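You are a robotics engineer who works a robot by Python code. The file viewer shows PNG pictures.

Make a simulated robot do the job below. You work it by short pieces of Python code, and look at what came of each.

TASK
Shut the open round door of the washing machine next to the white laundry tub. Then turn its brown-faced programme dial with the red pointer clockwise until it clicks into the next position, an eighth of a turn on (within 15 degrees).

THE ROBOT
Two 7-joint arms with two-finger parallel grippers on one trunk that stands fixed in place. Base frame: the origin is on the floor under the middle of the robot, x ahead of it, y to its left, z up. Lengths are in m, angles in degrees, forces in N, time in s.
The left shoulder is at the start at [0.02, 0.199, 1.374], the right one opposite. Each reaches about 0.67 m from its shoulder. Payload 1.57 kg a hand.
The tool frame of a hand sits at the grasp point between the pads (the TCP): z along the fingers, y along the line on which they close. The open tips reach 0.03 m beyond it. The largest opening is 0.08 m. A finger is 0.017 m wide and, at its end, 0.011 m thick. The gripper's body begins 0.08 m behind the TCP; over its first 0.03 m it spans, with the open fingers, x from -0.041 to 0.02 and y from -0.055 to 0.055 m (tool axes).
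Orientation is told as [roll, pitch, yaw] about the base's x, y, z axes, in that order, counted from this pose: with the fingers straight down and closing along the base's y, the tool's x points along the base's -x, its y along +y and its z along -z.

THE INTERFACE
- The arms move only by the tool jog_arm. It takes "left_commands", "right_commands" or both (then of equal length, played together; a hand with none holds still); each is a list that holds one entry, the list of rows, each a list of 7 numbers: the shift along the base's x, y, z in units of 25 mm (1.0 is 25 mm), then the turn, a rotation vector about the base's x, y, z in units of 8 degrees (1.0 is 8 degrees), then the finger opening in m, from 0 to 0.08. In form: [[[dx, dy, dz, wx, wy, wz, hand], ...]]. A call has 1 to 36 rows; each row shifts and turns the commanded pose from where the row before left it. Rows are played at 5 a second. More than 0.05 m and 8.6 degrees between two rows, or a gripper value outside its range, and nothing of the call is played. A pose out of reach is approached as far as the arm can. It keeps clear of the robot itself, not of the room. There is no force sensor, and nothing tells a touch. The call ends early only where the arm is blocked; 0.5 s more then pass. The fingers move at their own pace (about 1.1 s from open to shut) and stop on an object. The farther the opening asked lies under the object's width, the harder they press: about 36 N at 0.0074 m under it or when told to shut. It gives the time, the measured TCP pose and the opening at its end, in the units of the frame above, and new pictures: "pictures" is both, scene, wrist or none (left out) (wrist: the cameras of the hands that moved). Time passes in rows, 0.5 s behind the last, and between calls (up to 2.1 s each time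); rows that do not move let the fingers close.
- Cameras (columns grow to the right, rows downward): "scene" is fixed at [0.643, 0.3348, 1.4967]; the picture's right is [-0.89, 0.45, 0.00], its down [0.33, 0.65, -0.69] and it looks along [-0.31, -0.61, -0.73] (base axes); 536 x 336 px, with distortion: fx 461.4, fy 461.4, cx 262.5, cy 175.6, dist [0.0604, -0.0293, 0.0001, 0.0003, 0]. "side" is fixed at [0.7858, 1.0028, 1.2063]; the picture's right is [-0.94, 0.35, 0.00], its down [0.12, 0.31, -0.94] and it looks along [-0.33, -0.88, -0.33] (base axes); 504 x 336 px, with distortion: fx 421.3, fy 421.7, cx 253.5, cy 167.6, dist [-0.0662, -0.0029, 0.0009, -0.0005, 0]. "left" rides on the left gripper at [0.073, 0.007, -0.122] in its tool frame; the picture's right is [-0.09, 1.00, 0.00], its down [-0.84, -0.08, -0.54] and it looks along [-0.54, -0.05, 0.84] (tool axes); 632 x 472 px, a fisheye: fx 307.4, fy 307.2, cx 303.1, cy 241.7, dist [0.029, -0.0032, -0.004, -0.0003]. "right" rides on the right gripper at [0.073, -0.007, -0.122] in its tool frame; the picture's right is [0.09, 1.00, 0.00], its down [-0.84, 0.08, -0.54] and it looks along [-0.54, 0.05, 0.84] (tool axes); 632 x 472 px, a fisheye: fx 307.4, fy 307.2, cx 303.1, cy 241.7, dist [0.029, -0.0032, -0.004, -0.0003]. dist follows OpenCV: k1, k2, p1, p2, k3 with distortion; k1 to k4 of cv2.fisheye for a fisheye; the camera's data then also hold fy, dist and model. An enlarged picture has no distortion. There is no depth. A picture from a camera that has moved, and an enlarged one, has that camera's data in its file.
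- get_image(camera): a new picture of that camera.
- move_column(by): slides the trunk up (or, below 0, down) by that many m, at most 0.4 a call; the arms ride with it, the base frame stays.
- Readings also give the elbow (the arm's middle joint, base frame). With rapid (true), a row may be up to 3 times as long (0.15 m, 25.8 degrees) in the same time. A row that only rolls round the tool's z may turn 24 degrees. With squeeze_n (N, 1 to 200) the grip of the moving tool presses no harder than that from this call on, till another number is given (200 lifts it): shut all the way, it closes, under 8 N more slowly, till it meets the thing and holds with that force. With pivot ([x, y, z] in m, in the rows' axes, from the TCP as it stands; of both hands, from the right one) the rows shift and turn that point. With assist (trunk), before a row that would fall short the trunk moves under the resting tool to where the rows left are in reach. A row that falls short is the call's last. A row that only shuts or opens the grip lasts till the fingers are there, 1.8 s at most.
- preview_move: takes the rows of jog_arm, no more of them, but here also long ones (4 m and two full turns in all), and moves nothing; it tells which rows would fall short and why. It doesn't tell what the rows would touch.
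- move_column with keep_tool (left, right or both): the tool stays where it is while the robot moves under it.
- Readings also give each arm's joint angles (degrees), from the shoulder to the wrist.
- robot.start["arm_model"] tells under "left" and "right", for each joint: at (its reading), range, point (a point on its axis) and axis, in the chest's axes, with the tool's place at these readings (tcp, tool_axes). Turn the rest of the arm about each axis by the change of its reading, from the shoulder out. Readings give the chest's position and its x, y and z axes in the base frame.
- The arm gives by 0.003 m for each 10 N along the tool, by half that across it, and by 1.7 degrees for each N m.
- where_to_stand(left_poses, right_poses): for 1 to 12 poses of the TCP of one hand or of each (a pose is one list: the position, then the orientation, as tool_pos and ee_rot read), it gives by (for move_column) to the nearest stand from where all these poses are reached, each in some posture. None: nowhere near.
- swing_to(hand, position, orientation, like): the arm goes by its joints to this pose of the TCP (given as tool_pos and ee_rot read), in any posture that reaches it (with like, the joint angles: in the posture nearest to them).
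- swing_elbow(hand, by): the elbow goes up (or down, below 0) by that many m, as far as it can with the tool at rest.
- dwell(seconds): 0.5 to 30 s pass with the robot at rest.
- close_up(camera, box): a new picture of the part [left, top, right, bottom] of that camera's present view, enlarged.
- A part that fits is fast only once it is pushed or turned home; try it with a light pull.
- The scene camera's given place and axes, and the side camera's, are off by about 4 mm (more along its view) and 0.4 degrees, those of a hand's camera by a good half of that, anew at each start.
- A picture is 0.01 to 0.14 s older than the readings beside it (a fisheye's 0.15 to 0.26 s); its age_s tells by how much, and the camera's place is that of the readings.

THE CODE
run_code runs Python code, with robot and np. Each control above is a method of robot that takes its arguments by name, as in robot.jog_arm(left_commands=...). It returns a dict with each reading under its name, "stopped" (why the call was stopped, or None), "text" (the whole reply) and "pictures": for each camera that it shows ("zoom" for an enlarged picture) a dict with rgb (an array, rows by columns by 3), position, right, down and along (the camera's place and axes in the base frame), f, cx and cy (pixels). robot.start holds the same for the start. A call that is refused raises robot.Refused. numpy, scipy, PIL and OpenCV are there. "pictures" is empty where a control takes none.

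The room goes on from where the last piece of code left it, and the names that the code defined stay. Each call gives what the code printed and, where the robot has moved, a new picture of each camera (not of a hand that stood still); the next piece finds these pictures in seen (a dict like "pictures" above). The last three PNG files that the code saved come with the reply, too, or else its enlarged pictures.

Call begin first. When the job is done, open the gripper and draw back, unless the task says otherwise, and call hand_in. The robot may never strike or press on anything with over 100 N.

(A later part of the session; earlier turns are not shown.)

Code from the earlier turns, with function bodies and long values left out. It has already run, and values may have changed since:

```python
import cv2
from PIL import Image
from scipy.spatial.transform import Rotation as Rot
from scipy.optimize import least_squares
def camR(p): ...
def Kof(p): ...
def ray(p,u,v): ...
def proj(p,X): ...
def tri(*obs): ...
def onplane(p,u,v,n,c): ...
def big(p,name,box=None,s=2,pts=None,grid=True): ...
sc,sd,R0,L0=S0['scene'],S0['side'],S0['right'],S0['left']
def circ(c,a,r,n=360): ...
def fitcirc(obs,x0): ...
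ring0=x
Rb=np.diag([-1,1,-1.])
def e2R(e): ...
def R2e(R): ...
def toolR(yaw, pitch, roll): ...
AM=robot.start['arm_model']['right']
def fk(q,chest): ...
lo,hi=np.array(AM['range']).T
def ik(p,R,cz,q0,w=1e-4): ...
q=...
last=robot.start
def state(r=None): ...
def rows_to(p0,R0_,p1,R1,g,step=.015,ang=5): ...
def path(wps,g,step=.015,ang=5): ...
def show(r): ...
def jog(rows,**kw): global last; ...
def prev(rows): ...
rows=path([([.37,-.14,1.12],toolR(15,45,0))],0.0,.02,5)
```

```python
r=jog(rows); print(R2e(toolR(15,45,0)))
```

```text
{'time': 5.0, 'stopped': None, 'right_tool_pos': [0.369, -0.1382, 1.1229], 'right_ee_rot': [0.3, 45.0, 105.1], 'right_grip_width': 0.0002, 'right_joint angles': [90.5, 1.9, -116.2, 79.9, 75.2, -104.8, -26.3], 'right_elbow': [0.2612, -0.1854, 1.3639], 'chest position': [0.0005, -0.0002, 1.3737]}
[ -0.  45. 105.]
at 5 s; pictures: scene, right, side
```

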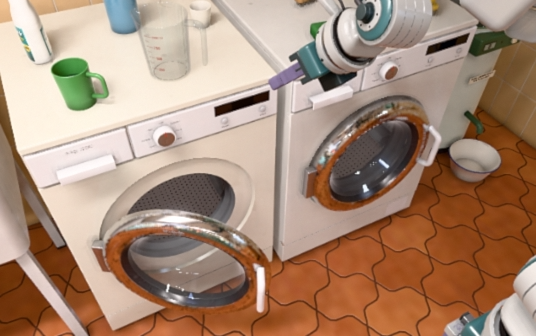

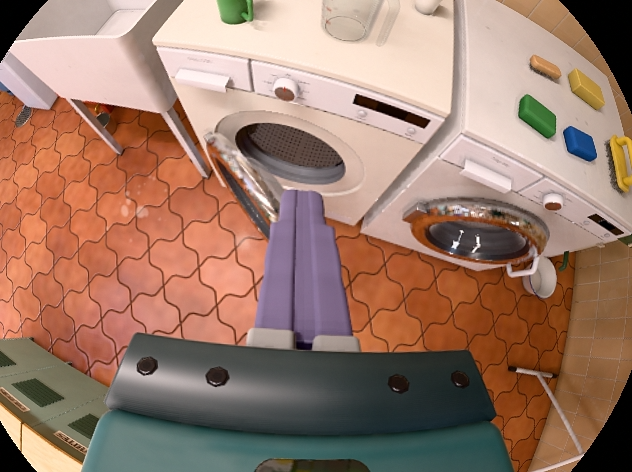

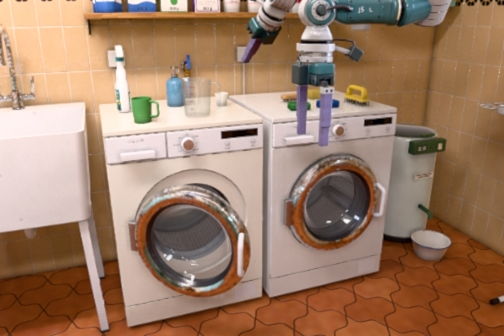

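```python
W1=seen['right']
last=robot.move_column(by=-0.33);show(last);print(last['left_tool_pos'])
```

```text
{'time': 9.7, 'stopped': None, 'right_tool_pos': [0.3698, -0.138, 0.7922], 'right_ee_rot': [0.2, 44.9, 105.0], 'right_grip_width': 0.0002, 'right_joint angles': [91.3, 1.5, -117.5, 79.9, 76.4, -103.7, -26.0], 'right_elbow': [0.2573, -0.182, 1.0361], 'chest position': [-0.0004, -0.0006, 1.043]}
[0.398, 0.2962, 0.6861]
at 10 s; pictures: scene, right, left, side
```

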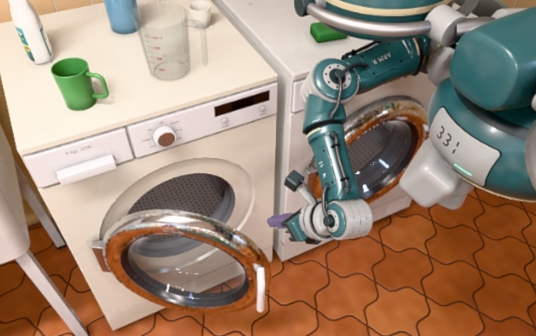

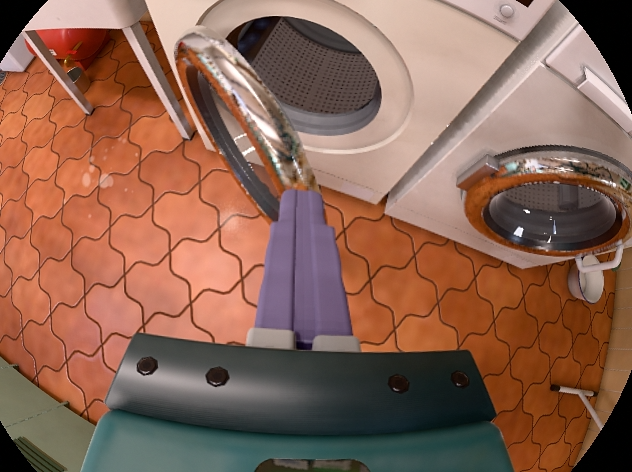

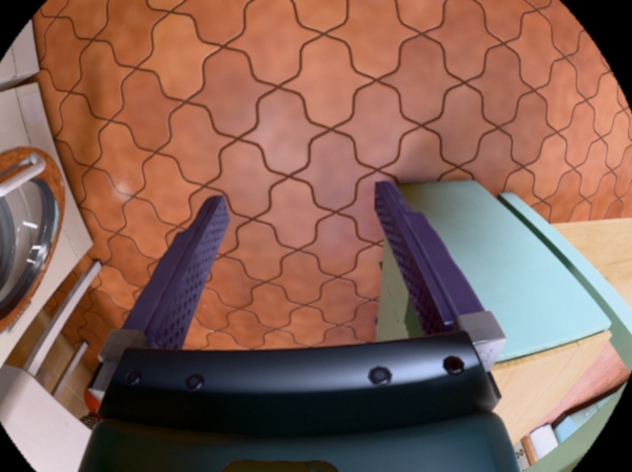

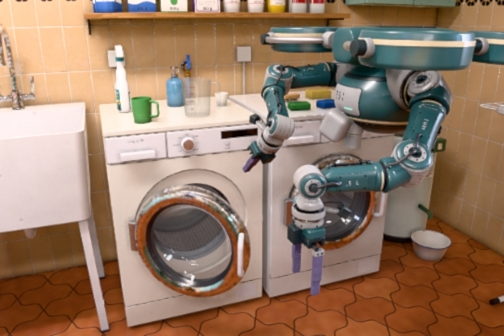

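```python
W2=seen['right'];S2=dict(seen)
Za=robot.close_up(camera='side',box=[240,0,504,176])['pictures']['zoom']
Zb=robot.close_up(camera='scene',box=[270,0,536,167])['pictures']['zoom']
big(Za,'a.png');big(Zb,'b.png')
print('jug',onplane(sc,171,70,[0,0,1],.85),'mug',onplane(sc,81,102,[0,0,1],.85),'green sponge',onplane(S2['scene'],327,33,[0,0,1],.86),'blue',onplane(sc,372,20,[0,0,1],.86),'brush',onplane(sc,420,8,[0,0,1],.86))
```

```text
jug [ 0.4034 -0.6262  0.85  ] mug [ 0.6251 -0.5961  0.85  ] green sponge [-0.0191 -0.5861  0.86  ] blue [-0.1648 -0.5869  0.86  ] brush [-0.3237 -0.5788  0.86  ]
at 10 s; pictures: a.png, b.png
```

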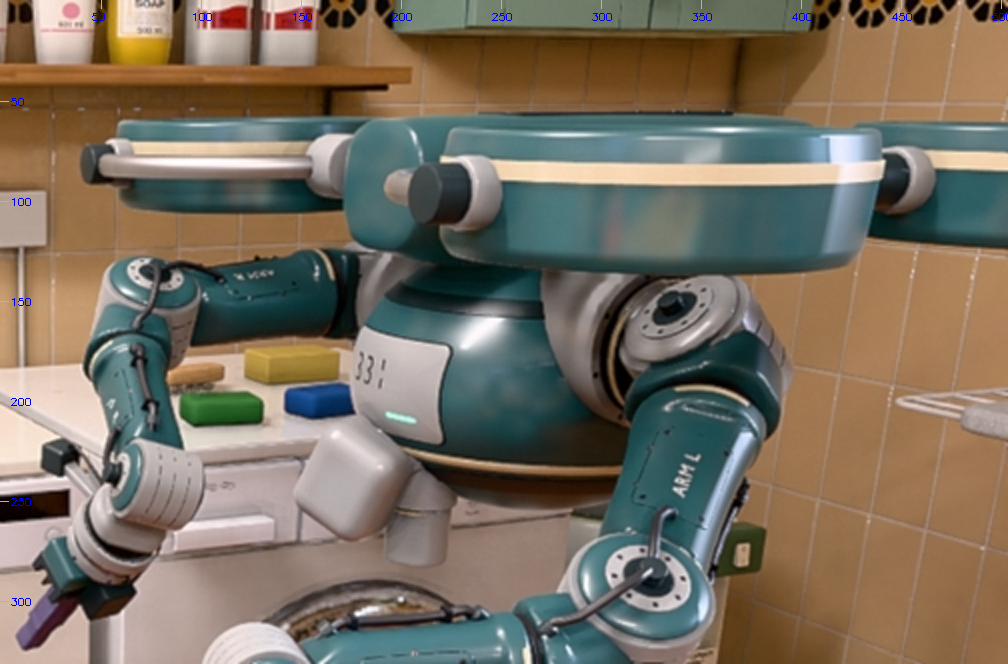

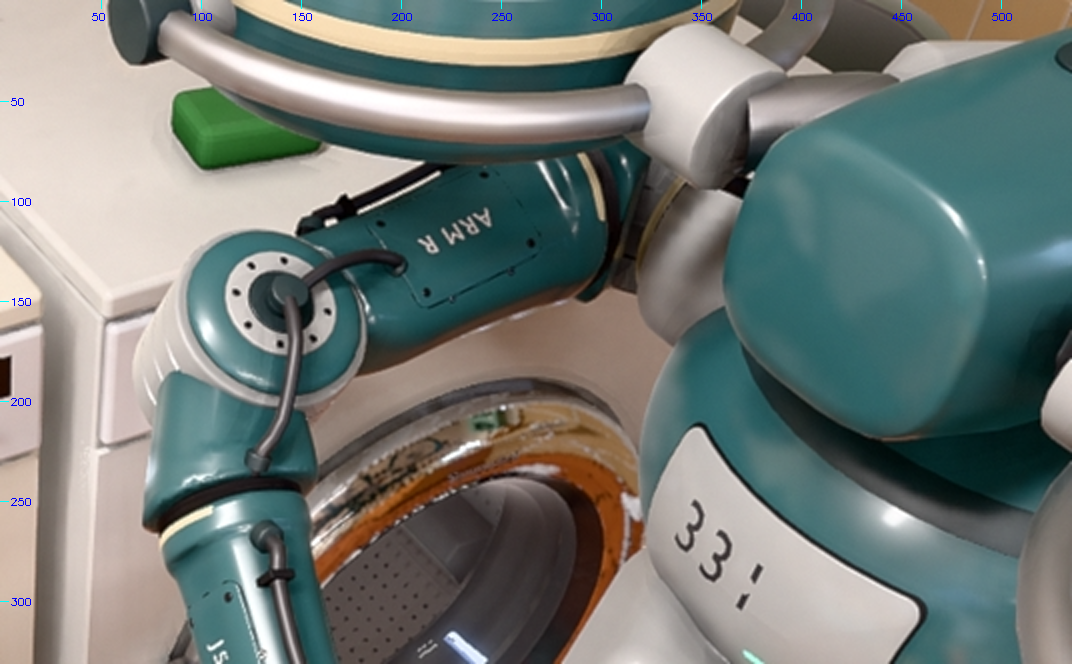

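```python
print('outer hub',tri((Za,46,82),(Zb,66,14)))
print('inner hub',tri((Za,163,83),(Zb,345,45)))
print('elbow cap',tri((Za,73,134),(Zb,144,145)))
for y in (-.2,-.3,-.4): print('ring bottom',onplane(Za,110,106,[0,1,0],y),'top',onplane(Za,110,59,[0,1,0],y))
for y in (.2,.3,.4): print('L ring bottom',onplane(Za,330,137,[0,1,0],y),onplane(Za,220,120,[0,1,0],y),onplane(Za,440,95,[0,1,0],y))
print('belly',onplane(Za,208,283,[0,1,0],0),onplane(Za,148,245,[0,1,0],0))
print('blue',tri((sc,372,17),(sd,327,103)),'brush top',onplane(sd,357,86,[0,1,0],-.58), 'yellow',onplane(Za,146,190,[0,0,1],.85))
```

```text
outer hub (array([ 0.2845, -0.2405,  1.1565]), [0.0004, 0.0004])
inner hub (array([ 0.1382, -0.0999,  1.1603]), [0.0038, 0.0038])
elbow cap (array([ 0.2654, -0.1548,  1.0809]), [0.0054, 0.0054])
ring bottom [ 0.1833 -0.2     1.1179] top [ 0.1863 -0.2     1.1933]
ring bottom [ 0.1332 -0.3     1.1105] top [ 0.1365 -0.3     1.1922]
ring bottom [ 0.0832 -0.4     1.1032] top [ 0.0866 -0.4     1.1911]
L ring bottom [0.0671 0.2    1.1013] [0.2359 0.2    1.1276] [-0.1089  0.2     1.1501]
L ring bottom [0.1566 0.3    1.1144] [0.3044 0.3    1.1374] [0.0025 0.3    1.1571]
L ring bottom [0.2461 0.4    1.1275] [0.3729 0.4    1.1472] [0.114  0.4    1.1641]
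belly [0.0968 0.     0.8524] [0.2106 0.     0.9251]
blue (array([-0.1541, -0.5794,  0.8738]), [0.002, 0.002]) brush top [-0.3003 -0.58    0.9397] yellow [-0.243  -0.8174  0.85  ]
at 10 s; pictures: none, as the robot has not moved
```

```python
last=robot.move_column(by=-0.12);show(last)
H=np.array([.7098,-.4845,0]);A0=ring0[3]
def doorpt(ang,u,n,z):
    a=np.radians(ang);U=np.array([-np.cos(a),np.sin(a),0]);N=np.array([np.sin(a),np.cos(a),0])
    return H+U*(.2333+u)+N*(.0245+n)+[0,0,z]
print(doorpt(35.4,0,0,.44),doorpt(0,0,0,.44))
def pushpose(ang,n,yaw,pitch):
    R=toolR(yaw,pitch,0);return doorpt(ang,.15,n,.565)-R[:,2]*.03,R
wps=[pushpose(35.4,.045,5,40),pushpose(35.4,.008,5,40)]+[pushpose(a,.008,5,20+20*a/35) for a in (30,25,20,15,10,5,0,-2)]
rows=path(wps,0.,.015);print(len(rows));prev(rows)
```

```text
{'time': 11.8, 'stopped': None, 'right_tool_pos': [0.3697, -0.1379, 0.6711], 'right_ee_rot': [0.1, 44.9, 104.9], 'right_grip_width': 0.0002, 'right_joint angles': [90.7, 1.5, -117.2, 79.5, 75.8, -103.8, -26.1], 'right_elbow': [0.2591, -0.1838, 0.9137], 'chest position': [0.0015, -0.0001, 0.926]}
[ 0.5338 -0.3294  0.44  ] [ 0.4765 -0.46    0.44  ]
33
right hand would fall short: row 7, 8 (row 7: the arm is stretched; short by 0.009 m and 1.0 degrees; another posture of the arm reaches the last pose; with assist the robot looks for a place from which the rows are in reach)
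at 12 s; pictures: scene, right, left, side
```

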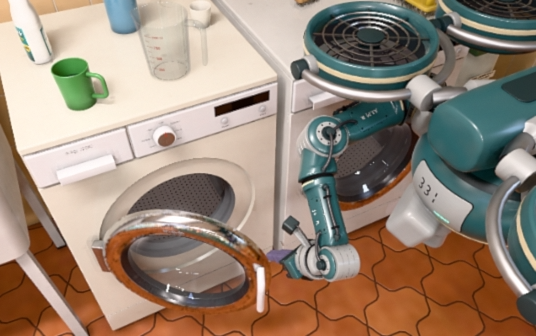

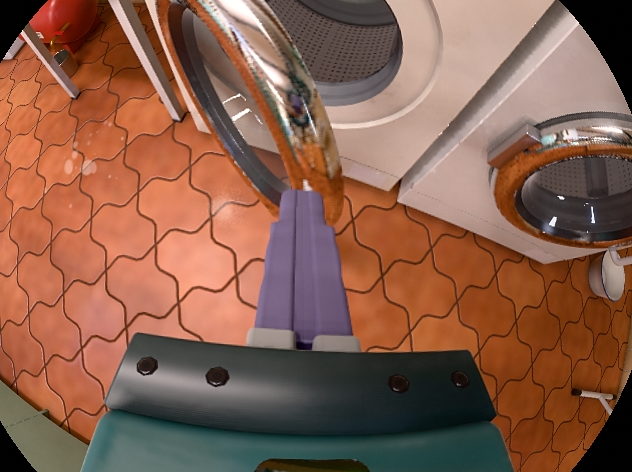

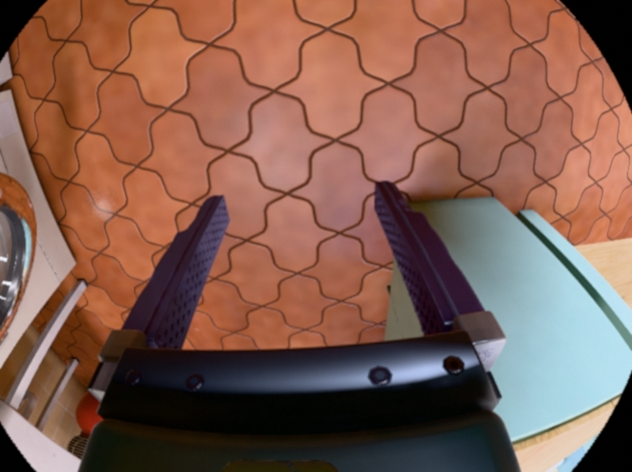

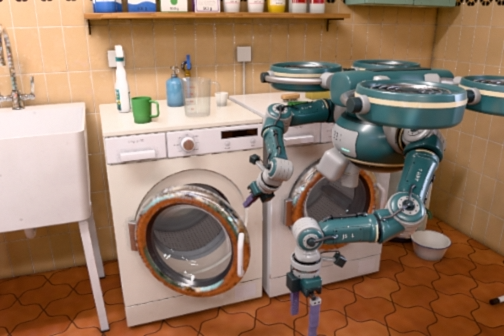

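```python
W3=seen['right']
last=robot.move_column(by=-0.05);show(last)
wps=[pushpose(35.4,.04,5,40),pushpose(35.4,.008,5,40)]+[pushpose(a,.008,5+5*(1-a/35),20+20*a/35) for a in (30,25,20,15,10,5,0,-2)]
rows=path(wps,0.,.015);print(len(rows));prev(rows);print([w[0] for w in wps])
```

```text
{'time': 13.0, 'stopped': None, 'right_tool_pos': [0.3702, -0.1387, 0.6219], 'right_ee_rot': [0.2, 44.9, 104.9], 'right_grip_width': 0.0002, 'right_joint angles': [91.1, 1.3, -117.6, 79.5, 76.3, -103.5, -26.1], 'right_elbow': [0.2577, -0.1789, 0.8696], 'chest position': [-0.001, 0.0005, 0.8762]}
31
every row is in reach
[array([ 0.4327, -0.187 ,  0.5843]), array([ 0.4142, -0.2131,  0.5843]), array([ 0.3917, -0.2409,  0.5831]), array([ 0.3734, -0.2684,  0.5819]), array([ 0.3575, -0.2975,  0.5806]), array([ 0.3444, -0.3278,  0.5793]), array([ 0.3339, -0.3592,  0.578 ]), array([ 0.3263, -0.3914,  0.5767]), array([ 0.3216, -0.4242,  0.5753]), array([ 0.3205, -0.4375,  0.5747])]
at 13 s; pictures: scene, right, left, side
```

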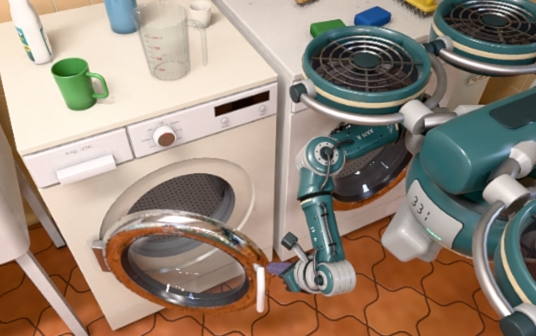

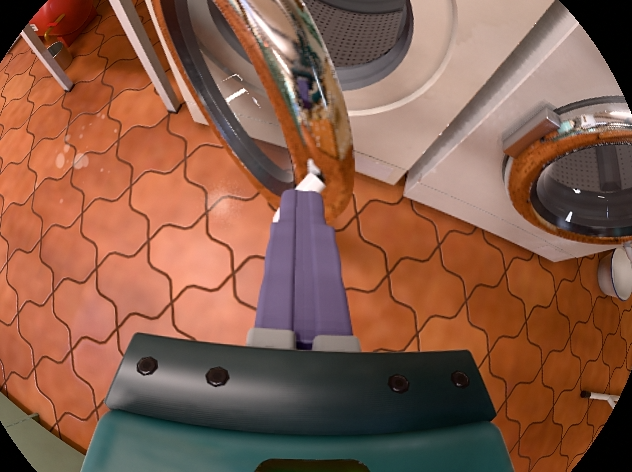

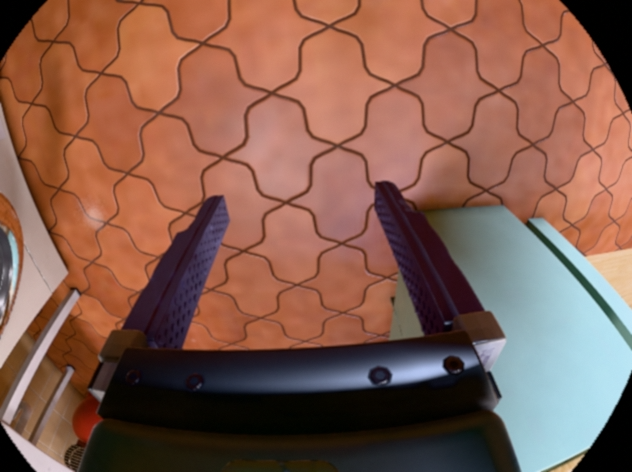

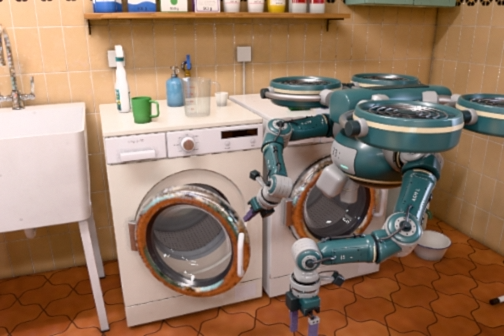

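```python
r=jog(path([pushpose(35.4,.04,5,40)],0.,.012))
w=robot.get_image(camera='right')['pictures']['right']
big(w,'a.png',box=[150,0,450,300],s=3,pts=np.r_[proj(w,circ(ring0[:3],ring0[3],ring0[4],120)),proj(w,doorpt(35.4,.15,.005,.565))])
```

```text
{'time': 15.0, 'stopped': None, 'right_tool_pos': [0.4313, -0.1882, 0.5845], 'right_ee_rot': [-0.3, 50.0, 95.0], 'right_grip_width': 0.0002, 'right_joint angles': [76.2, -11.1, -123.3, 27.4, 71.0, -95.1, -49.7], 'right_elbow': [0.2383, -0.1321, 0.8081], 'chest position': [-0.0011, 0.0002, 0.8762]}
at 15 s; pictures: scene, right, side, a.png
```

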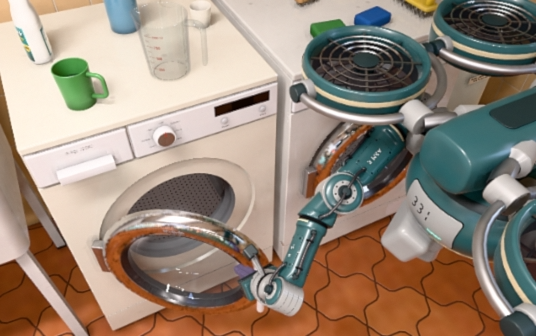

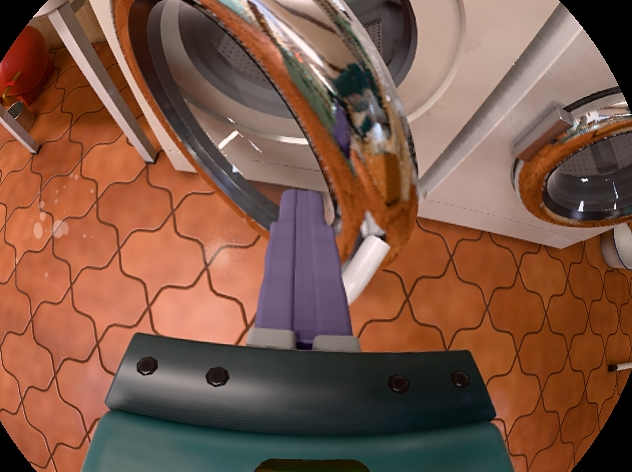

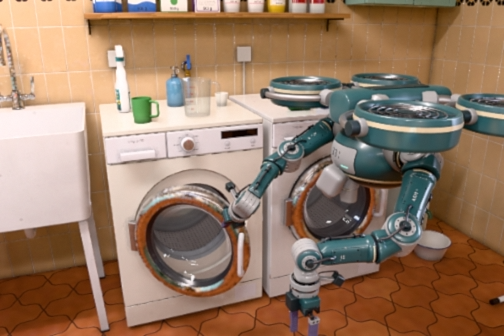

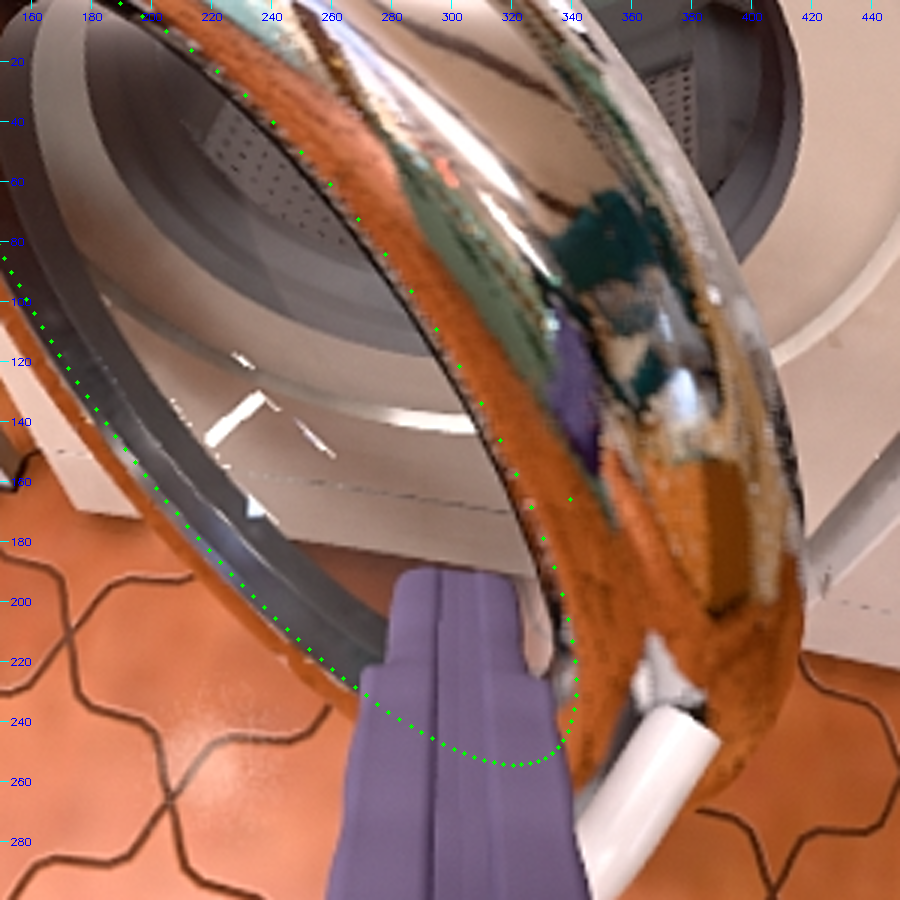

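```python
def pp(a,n=.008): return pushpose(a,n,5+5*(1-a/35),20+20*a/35)
wps=[pushpose(35.4,.008,5,40)]+[pp(a) for a in (32,28,24,20)]
rows=path(wps,0.,.006);print(len(rows))
r=jog(rows);print(wps[-1][0])
def ringpts(ang,r=.1728): return circ(doorpt(ang,0,0,.4404),np.radians(ang),r,120)
w=robot.get_image(camera='right')['pictures']['right']
big(w,'a.png',box=[100,0,450,350],s=3,pts=proj(w,ringpts(20)))
```

```text
25
{'time': 20.5, 'stopped': None, 'right_tool_pos': [0.3584, -0.2953, 0.5796], 'right_ee_rot': [0.1, 58.4, 96.6], 'right_grip_width': 0.0002, 'right_joint angles': [85.9, 18.7, -131.4, 84.4, 64.6, -100.7, -21.6], 'right_elbow': [0.2504, -0.2563, 0.8377], 'chest position': [0.0001, -0.0006, 0.8737]}
[ 0.3575 -0.2975  0.5806]
at 20 s; pictures: scene, right, side, a.png
```

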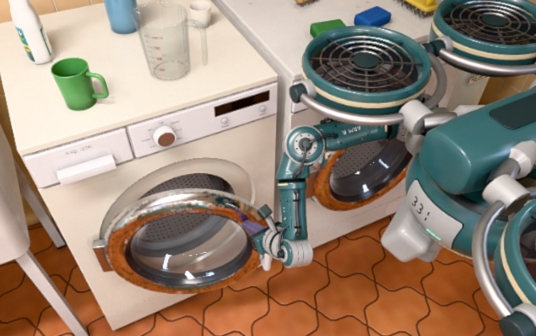

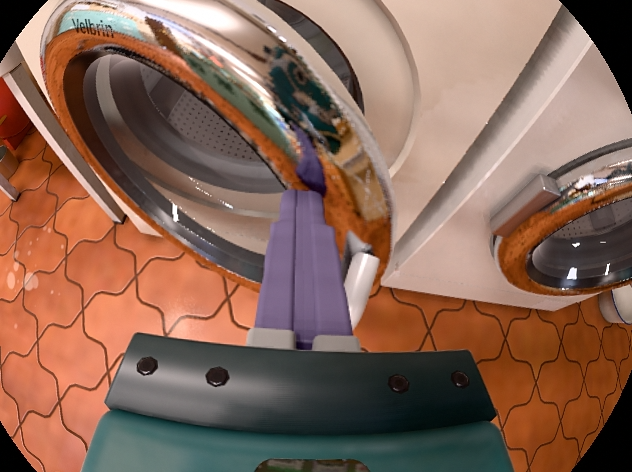

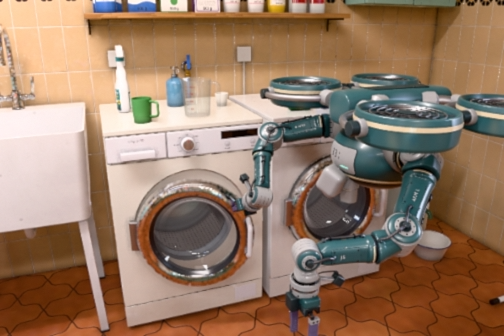

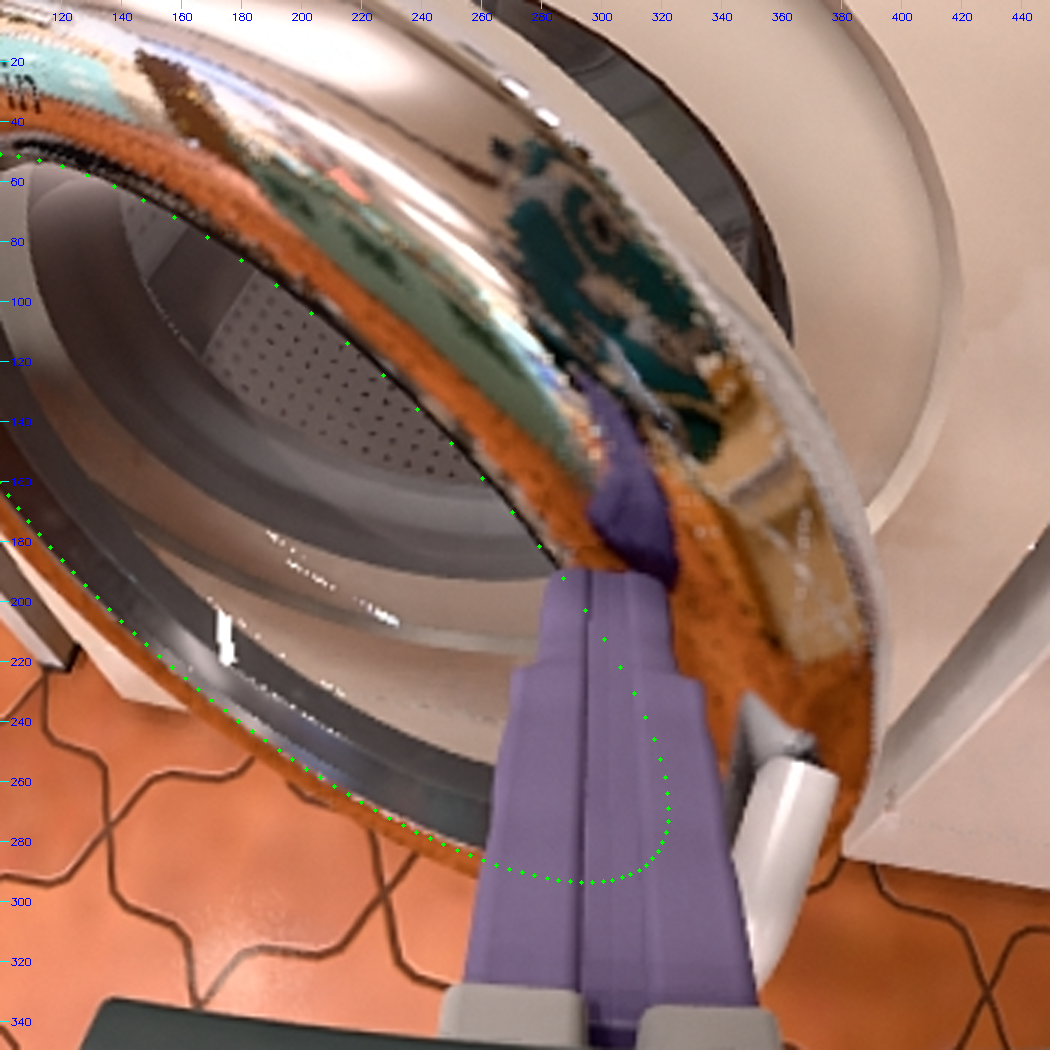

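```python
wps=[pp(a) for a in (16,12,8,5)]
rows=path(wps,0.,.006);print(len(rows))
r=jog(rows);print(wps[-1][0])
w=robot.get_image(camera='right')['pictures']['right']
big(w,'a.png',box=[100,0,450,350],s=3,pts=proj(w,ringpts(5)))
```

```text
19
{'time': 24.7, 'stopped': None, 'right_tool_pos': [0.3262, -0.391, 0.576], 'right_ee_rot': [0.5, 67.6, 100.2], 'right_grip_width': 0.0002, 'right_joint angles': [83.7, 34.2, -138.3, 95.3, 47.7, -102.7, -18.8], 'right_elbow': [0.2246, -0.3189, 0.8306], 'chest position': [0.0004, 0.0002, 0.8736]}
[ 0.3263 -0.3914  0.5767]
at 25 s; pictures: scene, right, side, a.png
```

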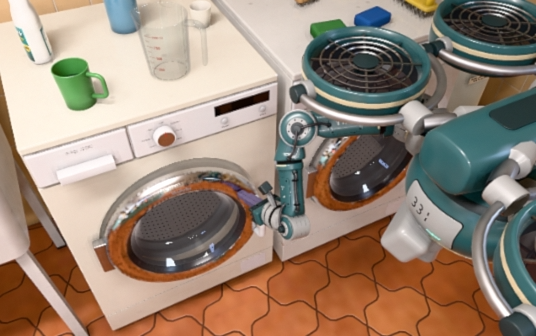

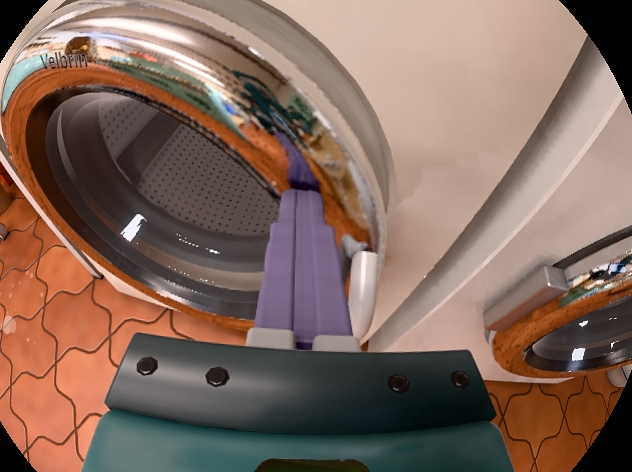

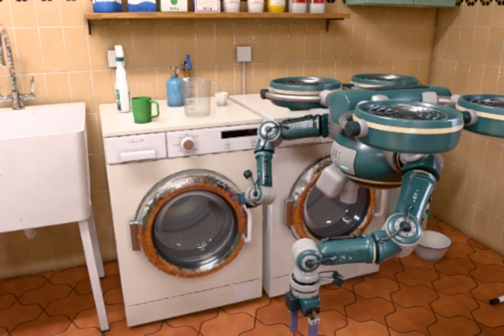

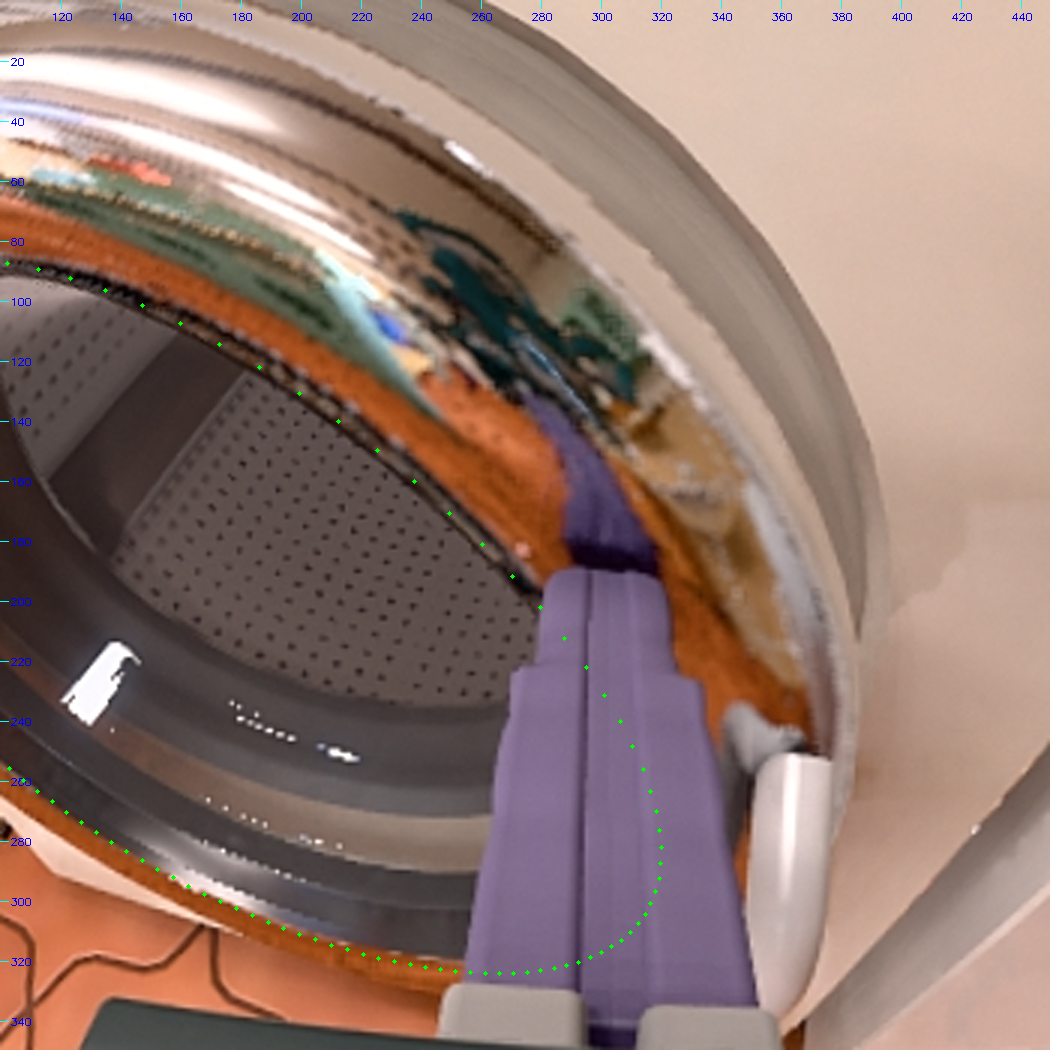

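```python
p_start,_=state();cmd=p_start.copy();log=[]
def stepin(d):
    global cmd,last
    d=np.array(d,float);cmd=cmd+d
    last=robot.jog_arm(right_commands=[[[*map(float,d/2/.025),0,0,0,0.]]*2],pictures='none')
    p,_=state();print('cmd',cmd,'meas',p,'lag mm',((p-cmd)*1000).round(1),last['right_ee_rot'],last['stopped']);return p-cmd
for i in range(10):
    lag=stepin([-.0005,-.004,0])
    if lag[1]>.005 or last['stopped']:break
```

```text
cmd [ 0.3257 -0.395   0.576 ] meas [ 0.326  -0.3948  0.5764] lag mm [0.3 0.2 0.4] [0.4, 67.5, 100.1] None
cmd [ 0.3252 -0.399   0.576 ] meas [ 0.326  -0.3994  0.5775] lag mm [ 0.8 -0.4  1.5] [0.5, 67.4, 100.2] None
cmd [ 0.3247 -0.403   0.576 ] meas [ 0.3249 -0.4046  0.5773] lag mm [ 0.2 -1.6  1.3] [0.5, 67.5, 100.2] None
cmd [ 0.3242 -0.407   0.576 ] meas [ 0.3256 -0.4081  0.577 ] lag mm [ 1.4 -1.1  1. ] [0.4, 67.4, 100.2] None
cmd [ 0.3237 -0.411   0.576 ] meas [ 0.3263 -0.4127  0.5768] lag mm [ 2.6 -1.7  0.8] [0.6, 67.4, 100.3] None
cmd [ 0.3232 -0.415   0.576 ] meas [ 0.3237 -0.4164  0.5768] lag mm [ 0.5 -1.4  0.8] [0.5, 67.5, 100.2] None
cmd [ 0.3227 -0.419   0.576 ] meas [ 0.3239 -0.4198  0.5774] lag mm [ 1.2 -0.8  1.4] [0.4, 67.4, 100.2] None
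cmd [ 0.3222 -0.423   0.576 ] meas [ 0.3239 -0.4208  0.5771] lag mm [1.7 2.2 1.1] [0.4, 67.5, 100.1] None
cmd [ 0.3217 -0.427   0.576 ] meas [ 0.3239 -0.4209  0.577 ] lag mm [2.2 6.1 1. ] [0.4, 67.5, 100.0] None
at 31 s; pictures: scene, right, side
```

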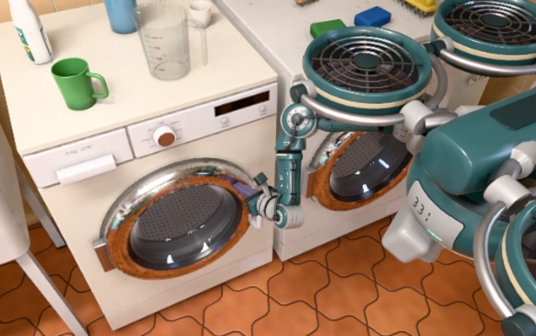

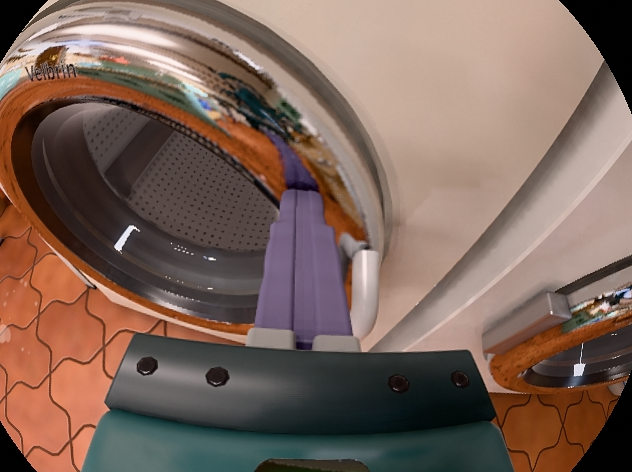

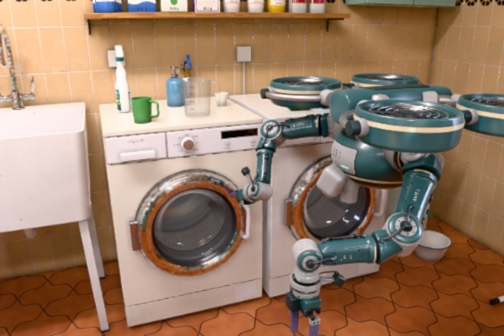

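```python
Wc=seen['right']
lag=stepin([0,.004,0])
print(last['text'])
Zc1=robot.close_up(camera='scene',box=[70,140,300,330])['pictures']['zoom']
Zc2=robot.close_up(camera='side',box=[110,160,290,290])['pictures']['zoom']
big(Zc1,'a.png',pts=proj(Zc1,ringpts(0)));big(Zc2,'b.png',pts=proj(Zc2,ringpts(0)))
big(Wc,'c.png',box=[0,0,450,350],s=2,pts=proj(Wc,ringpts(0)))
```

```text
cmd [ 0.3217 -0.423   0.576 ] meas [ 0.3239 -0.4208  0.5771] lag mm [2.2 2.2 1.1] [0.4, 67.5, 100.1] None
time: 32.0
left_tool_pos: [0.3979, 0.296, 0.5169]
left_ee_rot: [0.1, 0.0, 0.0]
left_grip_width: 0.08
left_joint angles: [47.1, 37.9, -46.5, 64.8, 55.1, -87.3, 14.9]
left_elbow: [0.1777, 0.3293, 0.7514]
right_tool_pos: [0.3239, -0.4208, 0.5771]
right_ee_rot: [0.4, 67.5, 100.1]
right_grip_width: 0.0002
right_joint angles: [80.6, 42.7, -133.0, 95.5, 39.0, -102.5, -24.6]
right_elbow: [0.202, -0.3494, 0.826]
right joints allow a turn about the tool's z of: [280.0, -150.0]
trunk travel left (down, up): [-0.249, 0.991]
chest position: [-0.0, 0.0013, 0.8753]
chest axes: [[1.0, 0.0, 0.0001], [0.0, 1.0, 0.001], [-0.0001, -0.001, 1.0]]
at 32 s; pictures: scene, side, a.png, b.png, c.png
```

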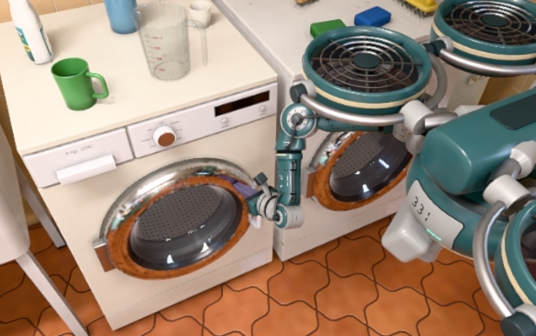

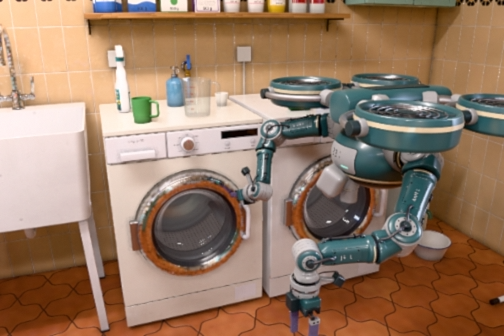

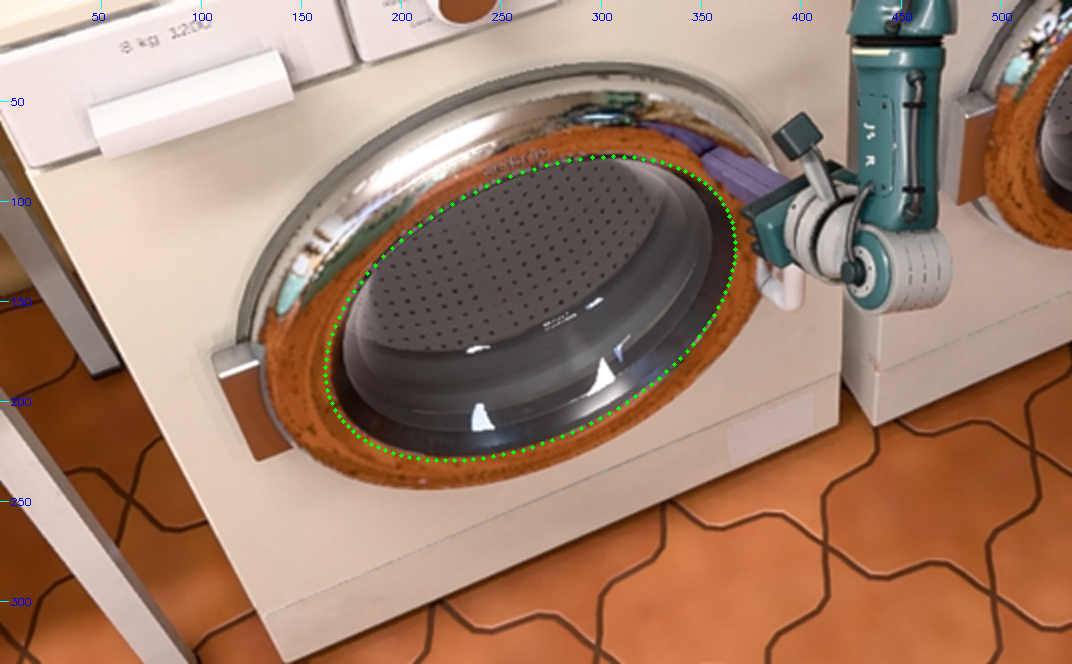

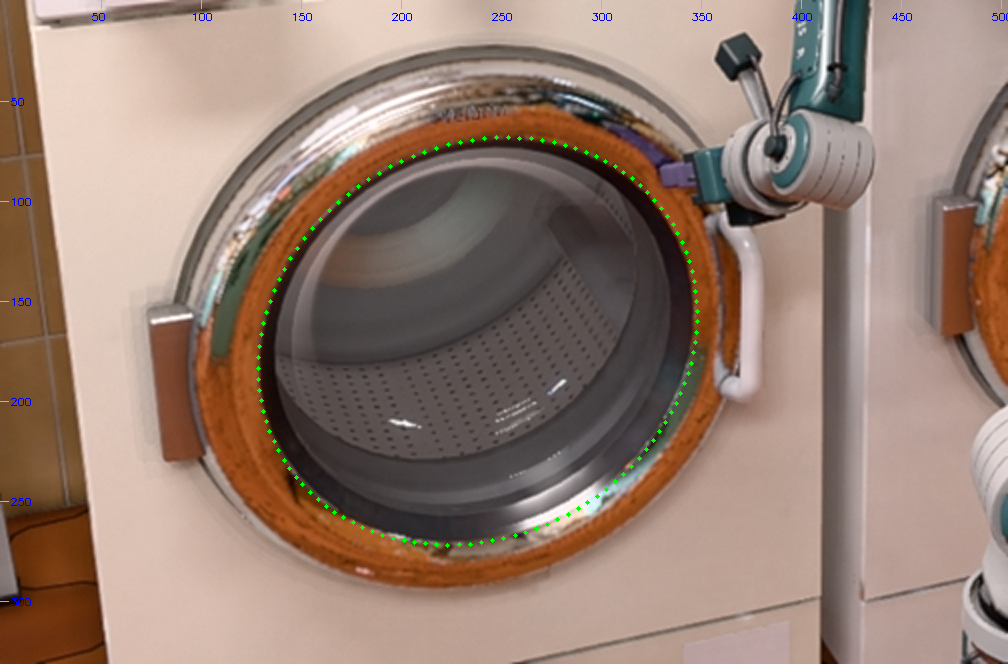

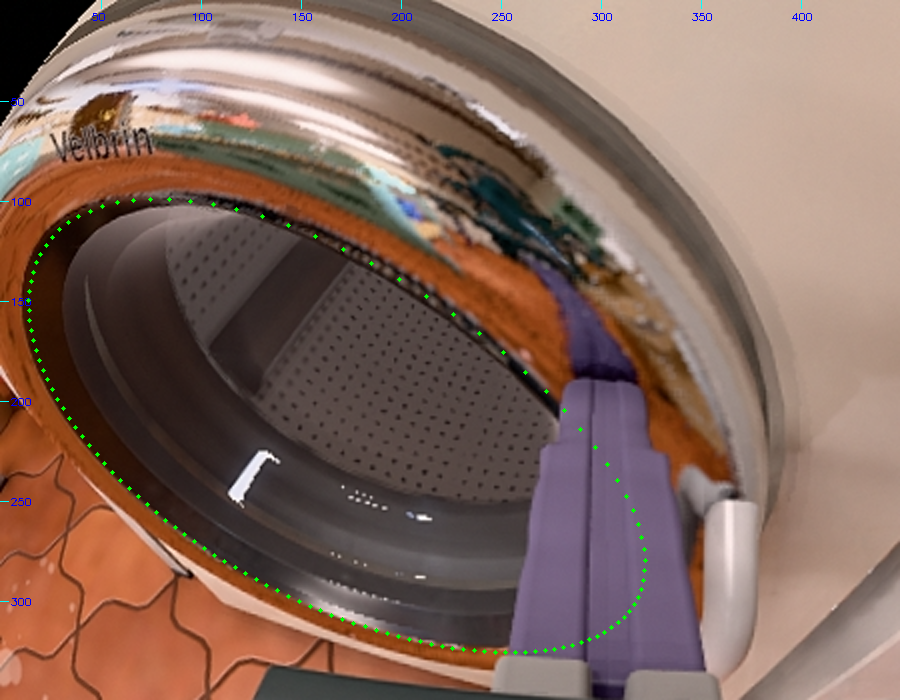

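```python
for d in (.004,.003,.003):
    lag=stepin([0,-d,0])
    if last['stopped']:break
```

```text
cmd [ 0.3217 -0.427   0.576 ] meas [ 0.3238 -0.4209  0.5772] lag mm [2.1 6.1 1.2] [0.2, 67.5, 100.0] None
cmd [ 0.3217 -0.43    0.576 ] meas [ 0.3239 -0.4209  0.5771] lag mm [2.2 9.1 1.1] [0.3, 67.6, 99.9] None
cmd [ 0.3217 -0.433   0.576 ] meas [ 0.3239 -0.421   0.5772] lag mm [ 2.2 12.   1.2] [0.2, 67.4, 99.9] None
at 34 s; pictures: scene, left, side
```

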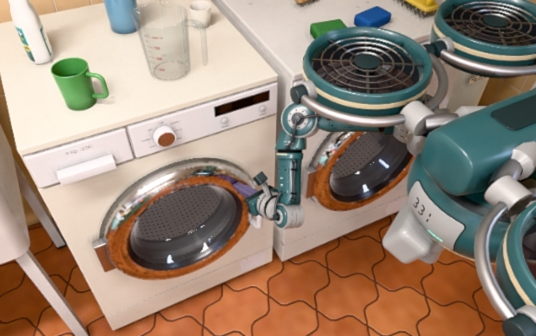

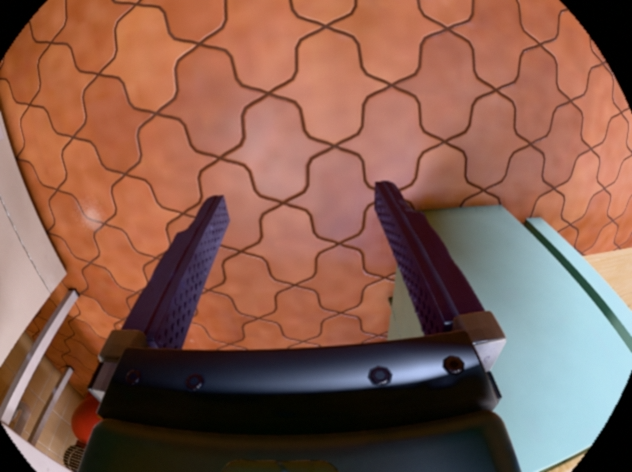

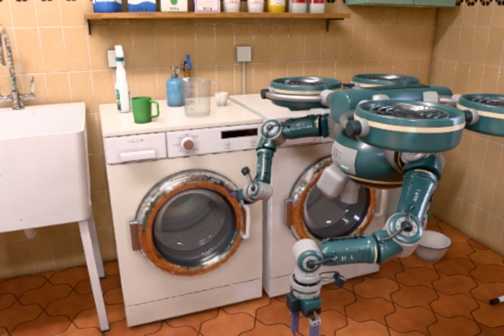

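```python
Zp=robot.close_up(camera='scene',box=[150,170,280,290])['pictures']['zoom']
r=jog([[0,.012/.025/2,0,0,0,0,0.]]*2+[[0,.4,.1,0,0,0,0.]]*7)
robot.dwell(seconds=1.5)
Zq=robot.close_up(camera='scene',box=[150,170,280,290])['pictures']['zoom']
Image.fromarray(np.concatenate([Zp['rgb'],Zq['rgb']],1)).save('a.png')
g=lambda z,b:cv2.cvtColor(z['rgb'][b[1]:b[3],b[0]:b[2]],cv2.COLOR_RGB2GRAY).astype(np.float32)
print(Zp['rgb'].shape,cv2.phaseCorrelate(g(Zp,[90,130,330,300]),g(Zq,[90,130,330,300])))
```

```text
{'time': 36.1, 'stopped': None, 'right_tool_pos': [0.3221, -0.3519, 0.5953], 'right_ee_rot': [0.4, 67.5, 100.1], 'right_grip_width': 0.0002, 'right_joint angles': [79.3, 34.0, -126.1, 99.2, 45.7, -114.4, -20.9], 'right_elbow': [0.2243, -0.3164, 0.821], 'chest position': [0.0, -0.0, 0.8748]}
(332, 536, 3) ((0.042109425929922395, 0.010619034857498377), 0.9791232604892166)
at 38 s; pictures: scene, right, left, side, a.png
```

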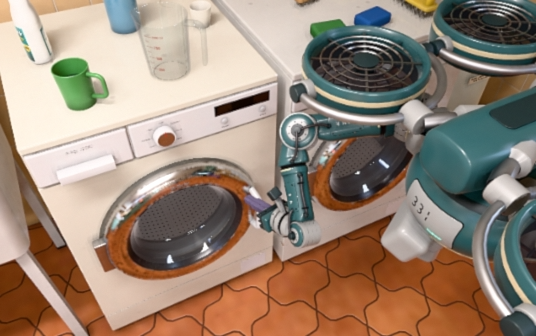

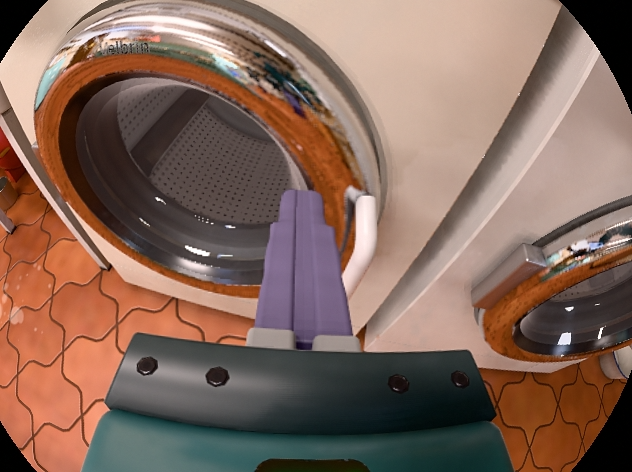

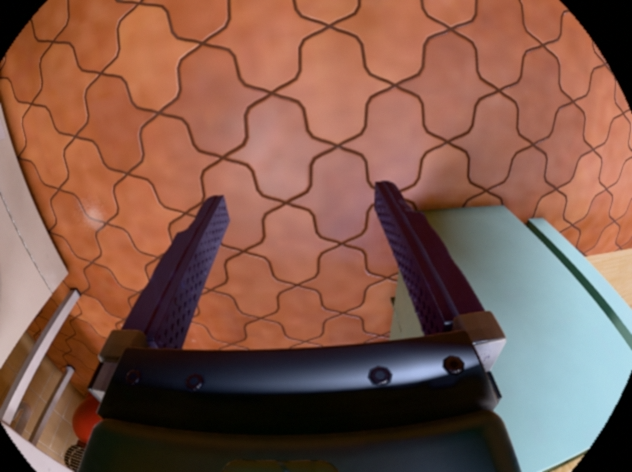

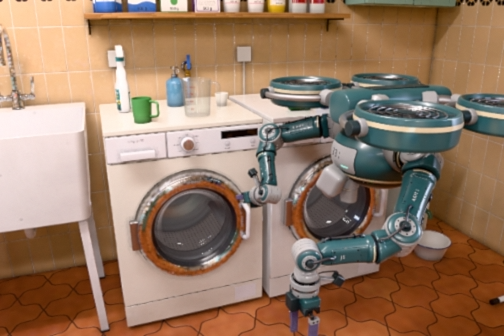

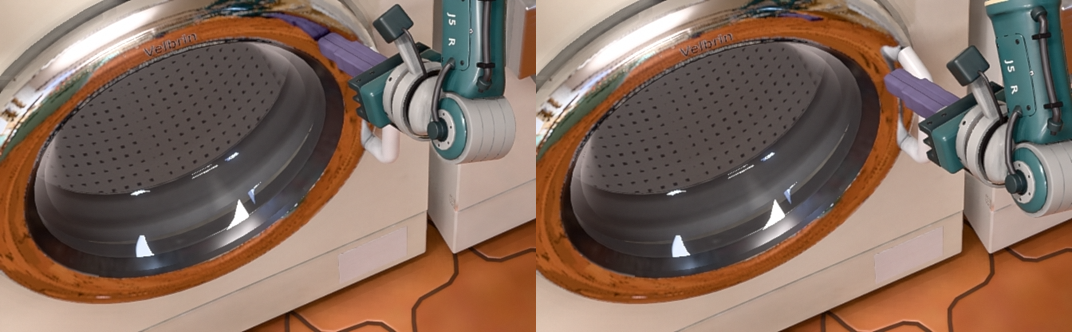

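```python
Wd=seen['right']
wps=[([.39,-.345,.70],toolR(22,15,30)),([.44,-.37,.777],toolR(22,0,90))]
rows=path(wps,0.07,.015,5);print(len(rows));prev(rows)
D=np.array([.482,-.472,.777])
def dialR(th,lean=18): return Rot.from_rotvec(np.array([0,-1.,0])*np.radians(th)).as_matrix()@toolR(lean,0,90)
wps2=wps+[(D+[0,.02,0]-dialR(-20)[:,2]*.05,dialR(-20)),(D+[0,.008,0],dialR(-20)),(D+[0,.008,0],dialR(5)),(D+[0,.008,0],dialR(30))]
rows2=path(wps2,0.07,.04,8);print(len(rows2));prev(rows2)
```

```text
22
right hand would fall short: row 9, 11, 12, 13, 14, 15, 16, 17, 18, 19, 20, 21, 22 (row 9: the arm would meet the robot's body; short by 0.007 m and 2.0 degrees; another posture of the arm reaches the last pose; with assist the robot looks for a place from which the rows are in reach)
26
right hand would fall short: row 5, 6, 7, 8, 9, 10, 11, 12, 13 (row 5: the arm would meet the robot's body; short by 0.012 m and 4.0 degrees; another posture of the arm reaches the last pose; with assist the robot looks for a place from which the rows are in reach)
at 38 s; pictures: scene, side
```

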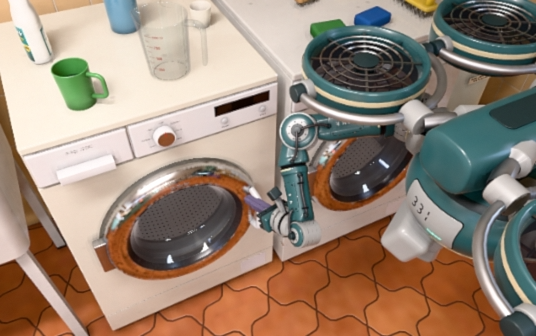

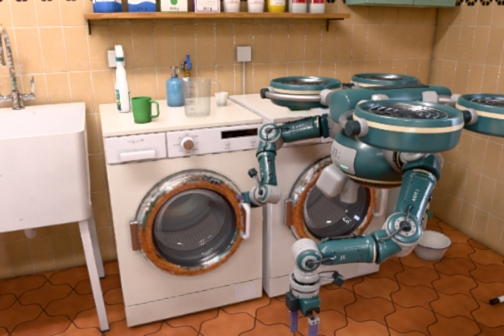

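```python
last=robot.move_column(by=0.08);show(last)
wps=[([.44,-.37,.72],toolR(22,10,45)),([.455,-.385,.777],toolR(22,0,90))]
rows=path(wps,0.07,.015,5);print(len(rows));prev(rows)
wps2=wps+[(D+[0,.06,0],dialR(-20)),(D+[0,.008,0],dialR(-20)),(D+[0,.008,0],dialR(5)),(D+[0,.008,0],dialR(30))]
rows2=path(wps2,0.07,.04,8);print(len(rows2));prev(rows2)
```

```text
{'time': 39.2, 'stopped': None, 'right_tool_pos': [0.3226, -0.3516, 0.6743], 'right_ee_rot': [0.5, 67.4, 100.3], 'right_grip_width': 0.0002, 'right_joint angles': [79.2, 34.2, -125.8, 99.5, 45.5, -114.7, -21.1], 'right_elbow': [0.222, -0.3181, 0.899], 'chest position': [0.0001, -0.0001, 0.9539]}
21
every row is in reach
26
every row is in reach
at 39 s; pictures: scene, right, left, side
```

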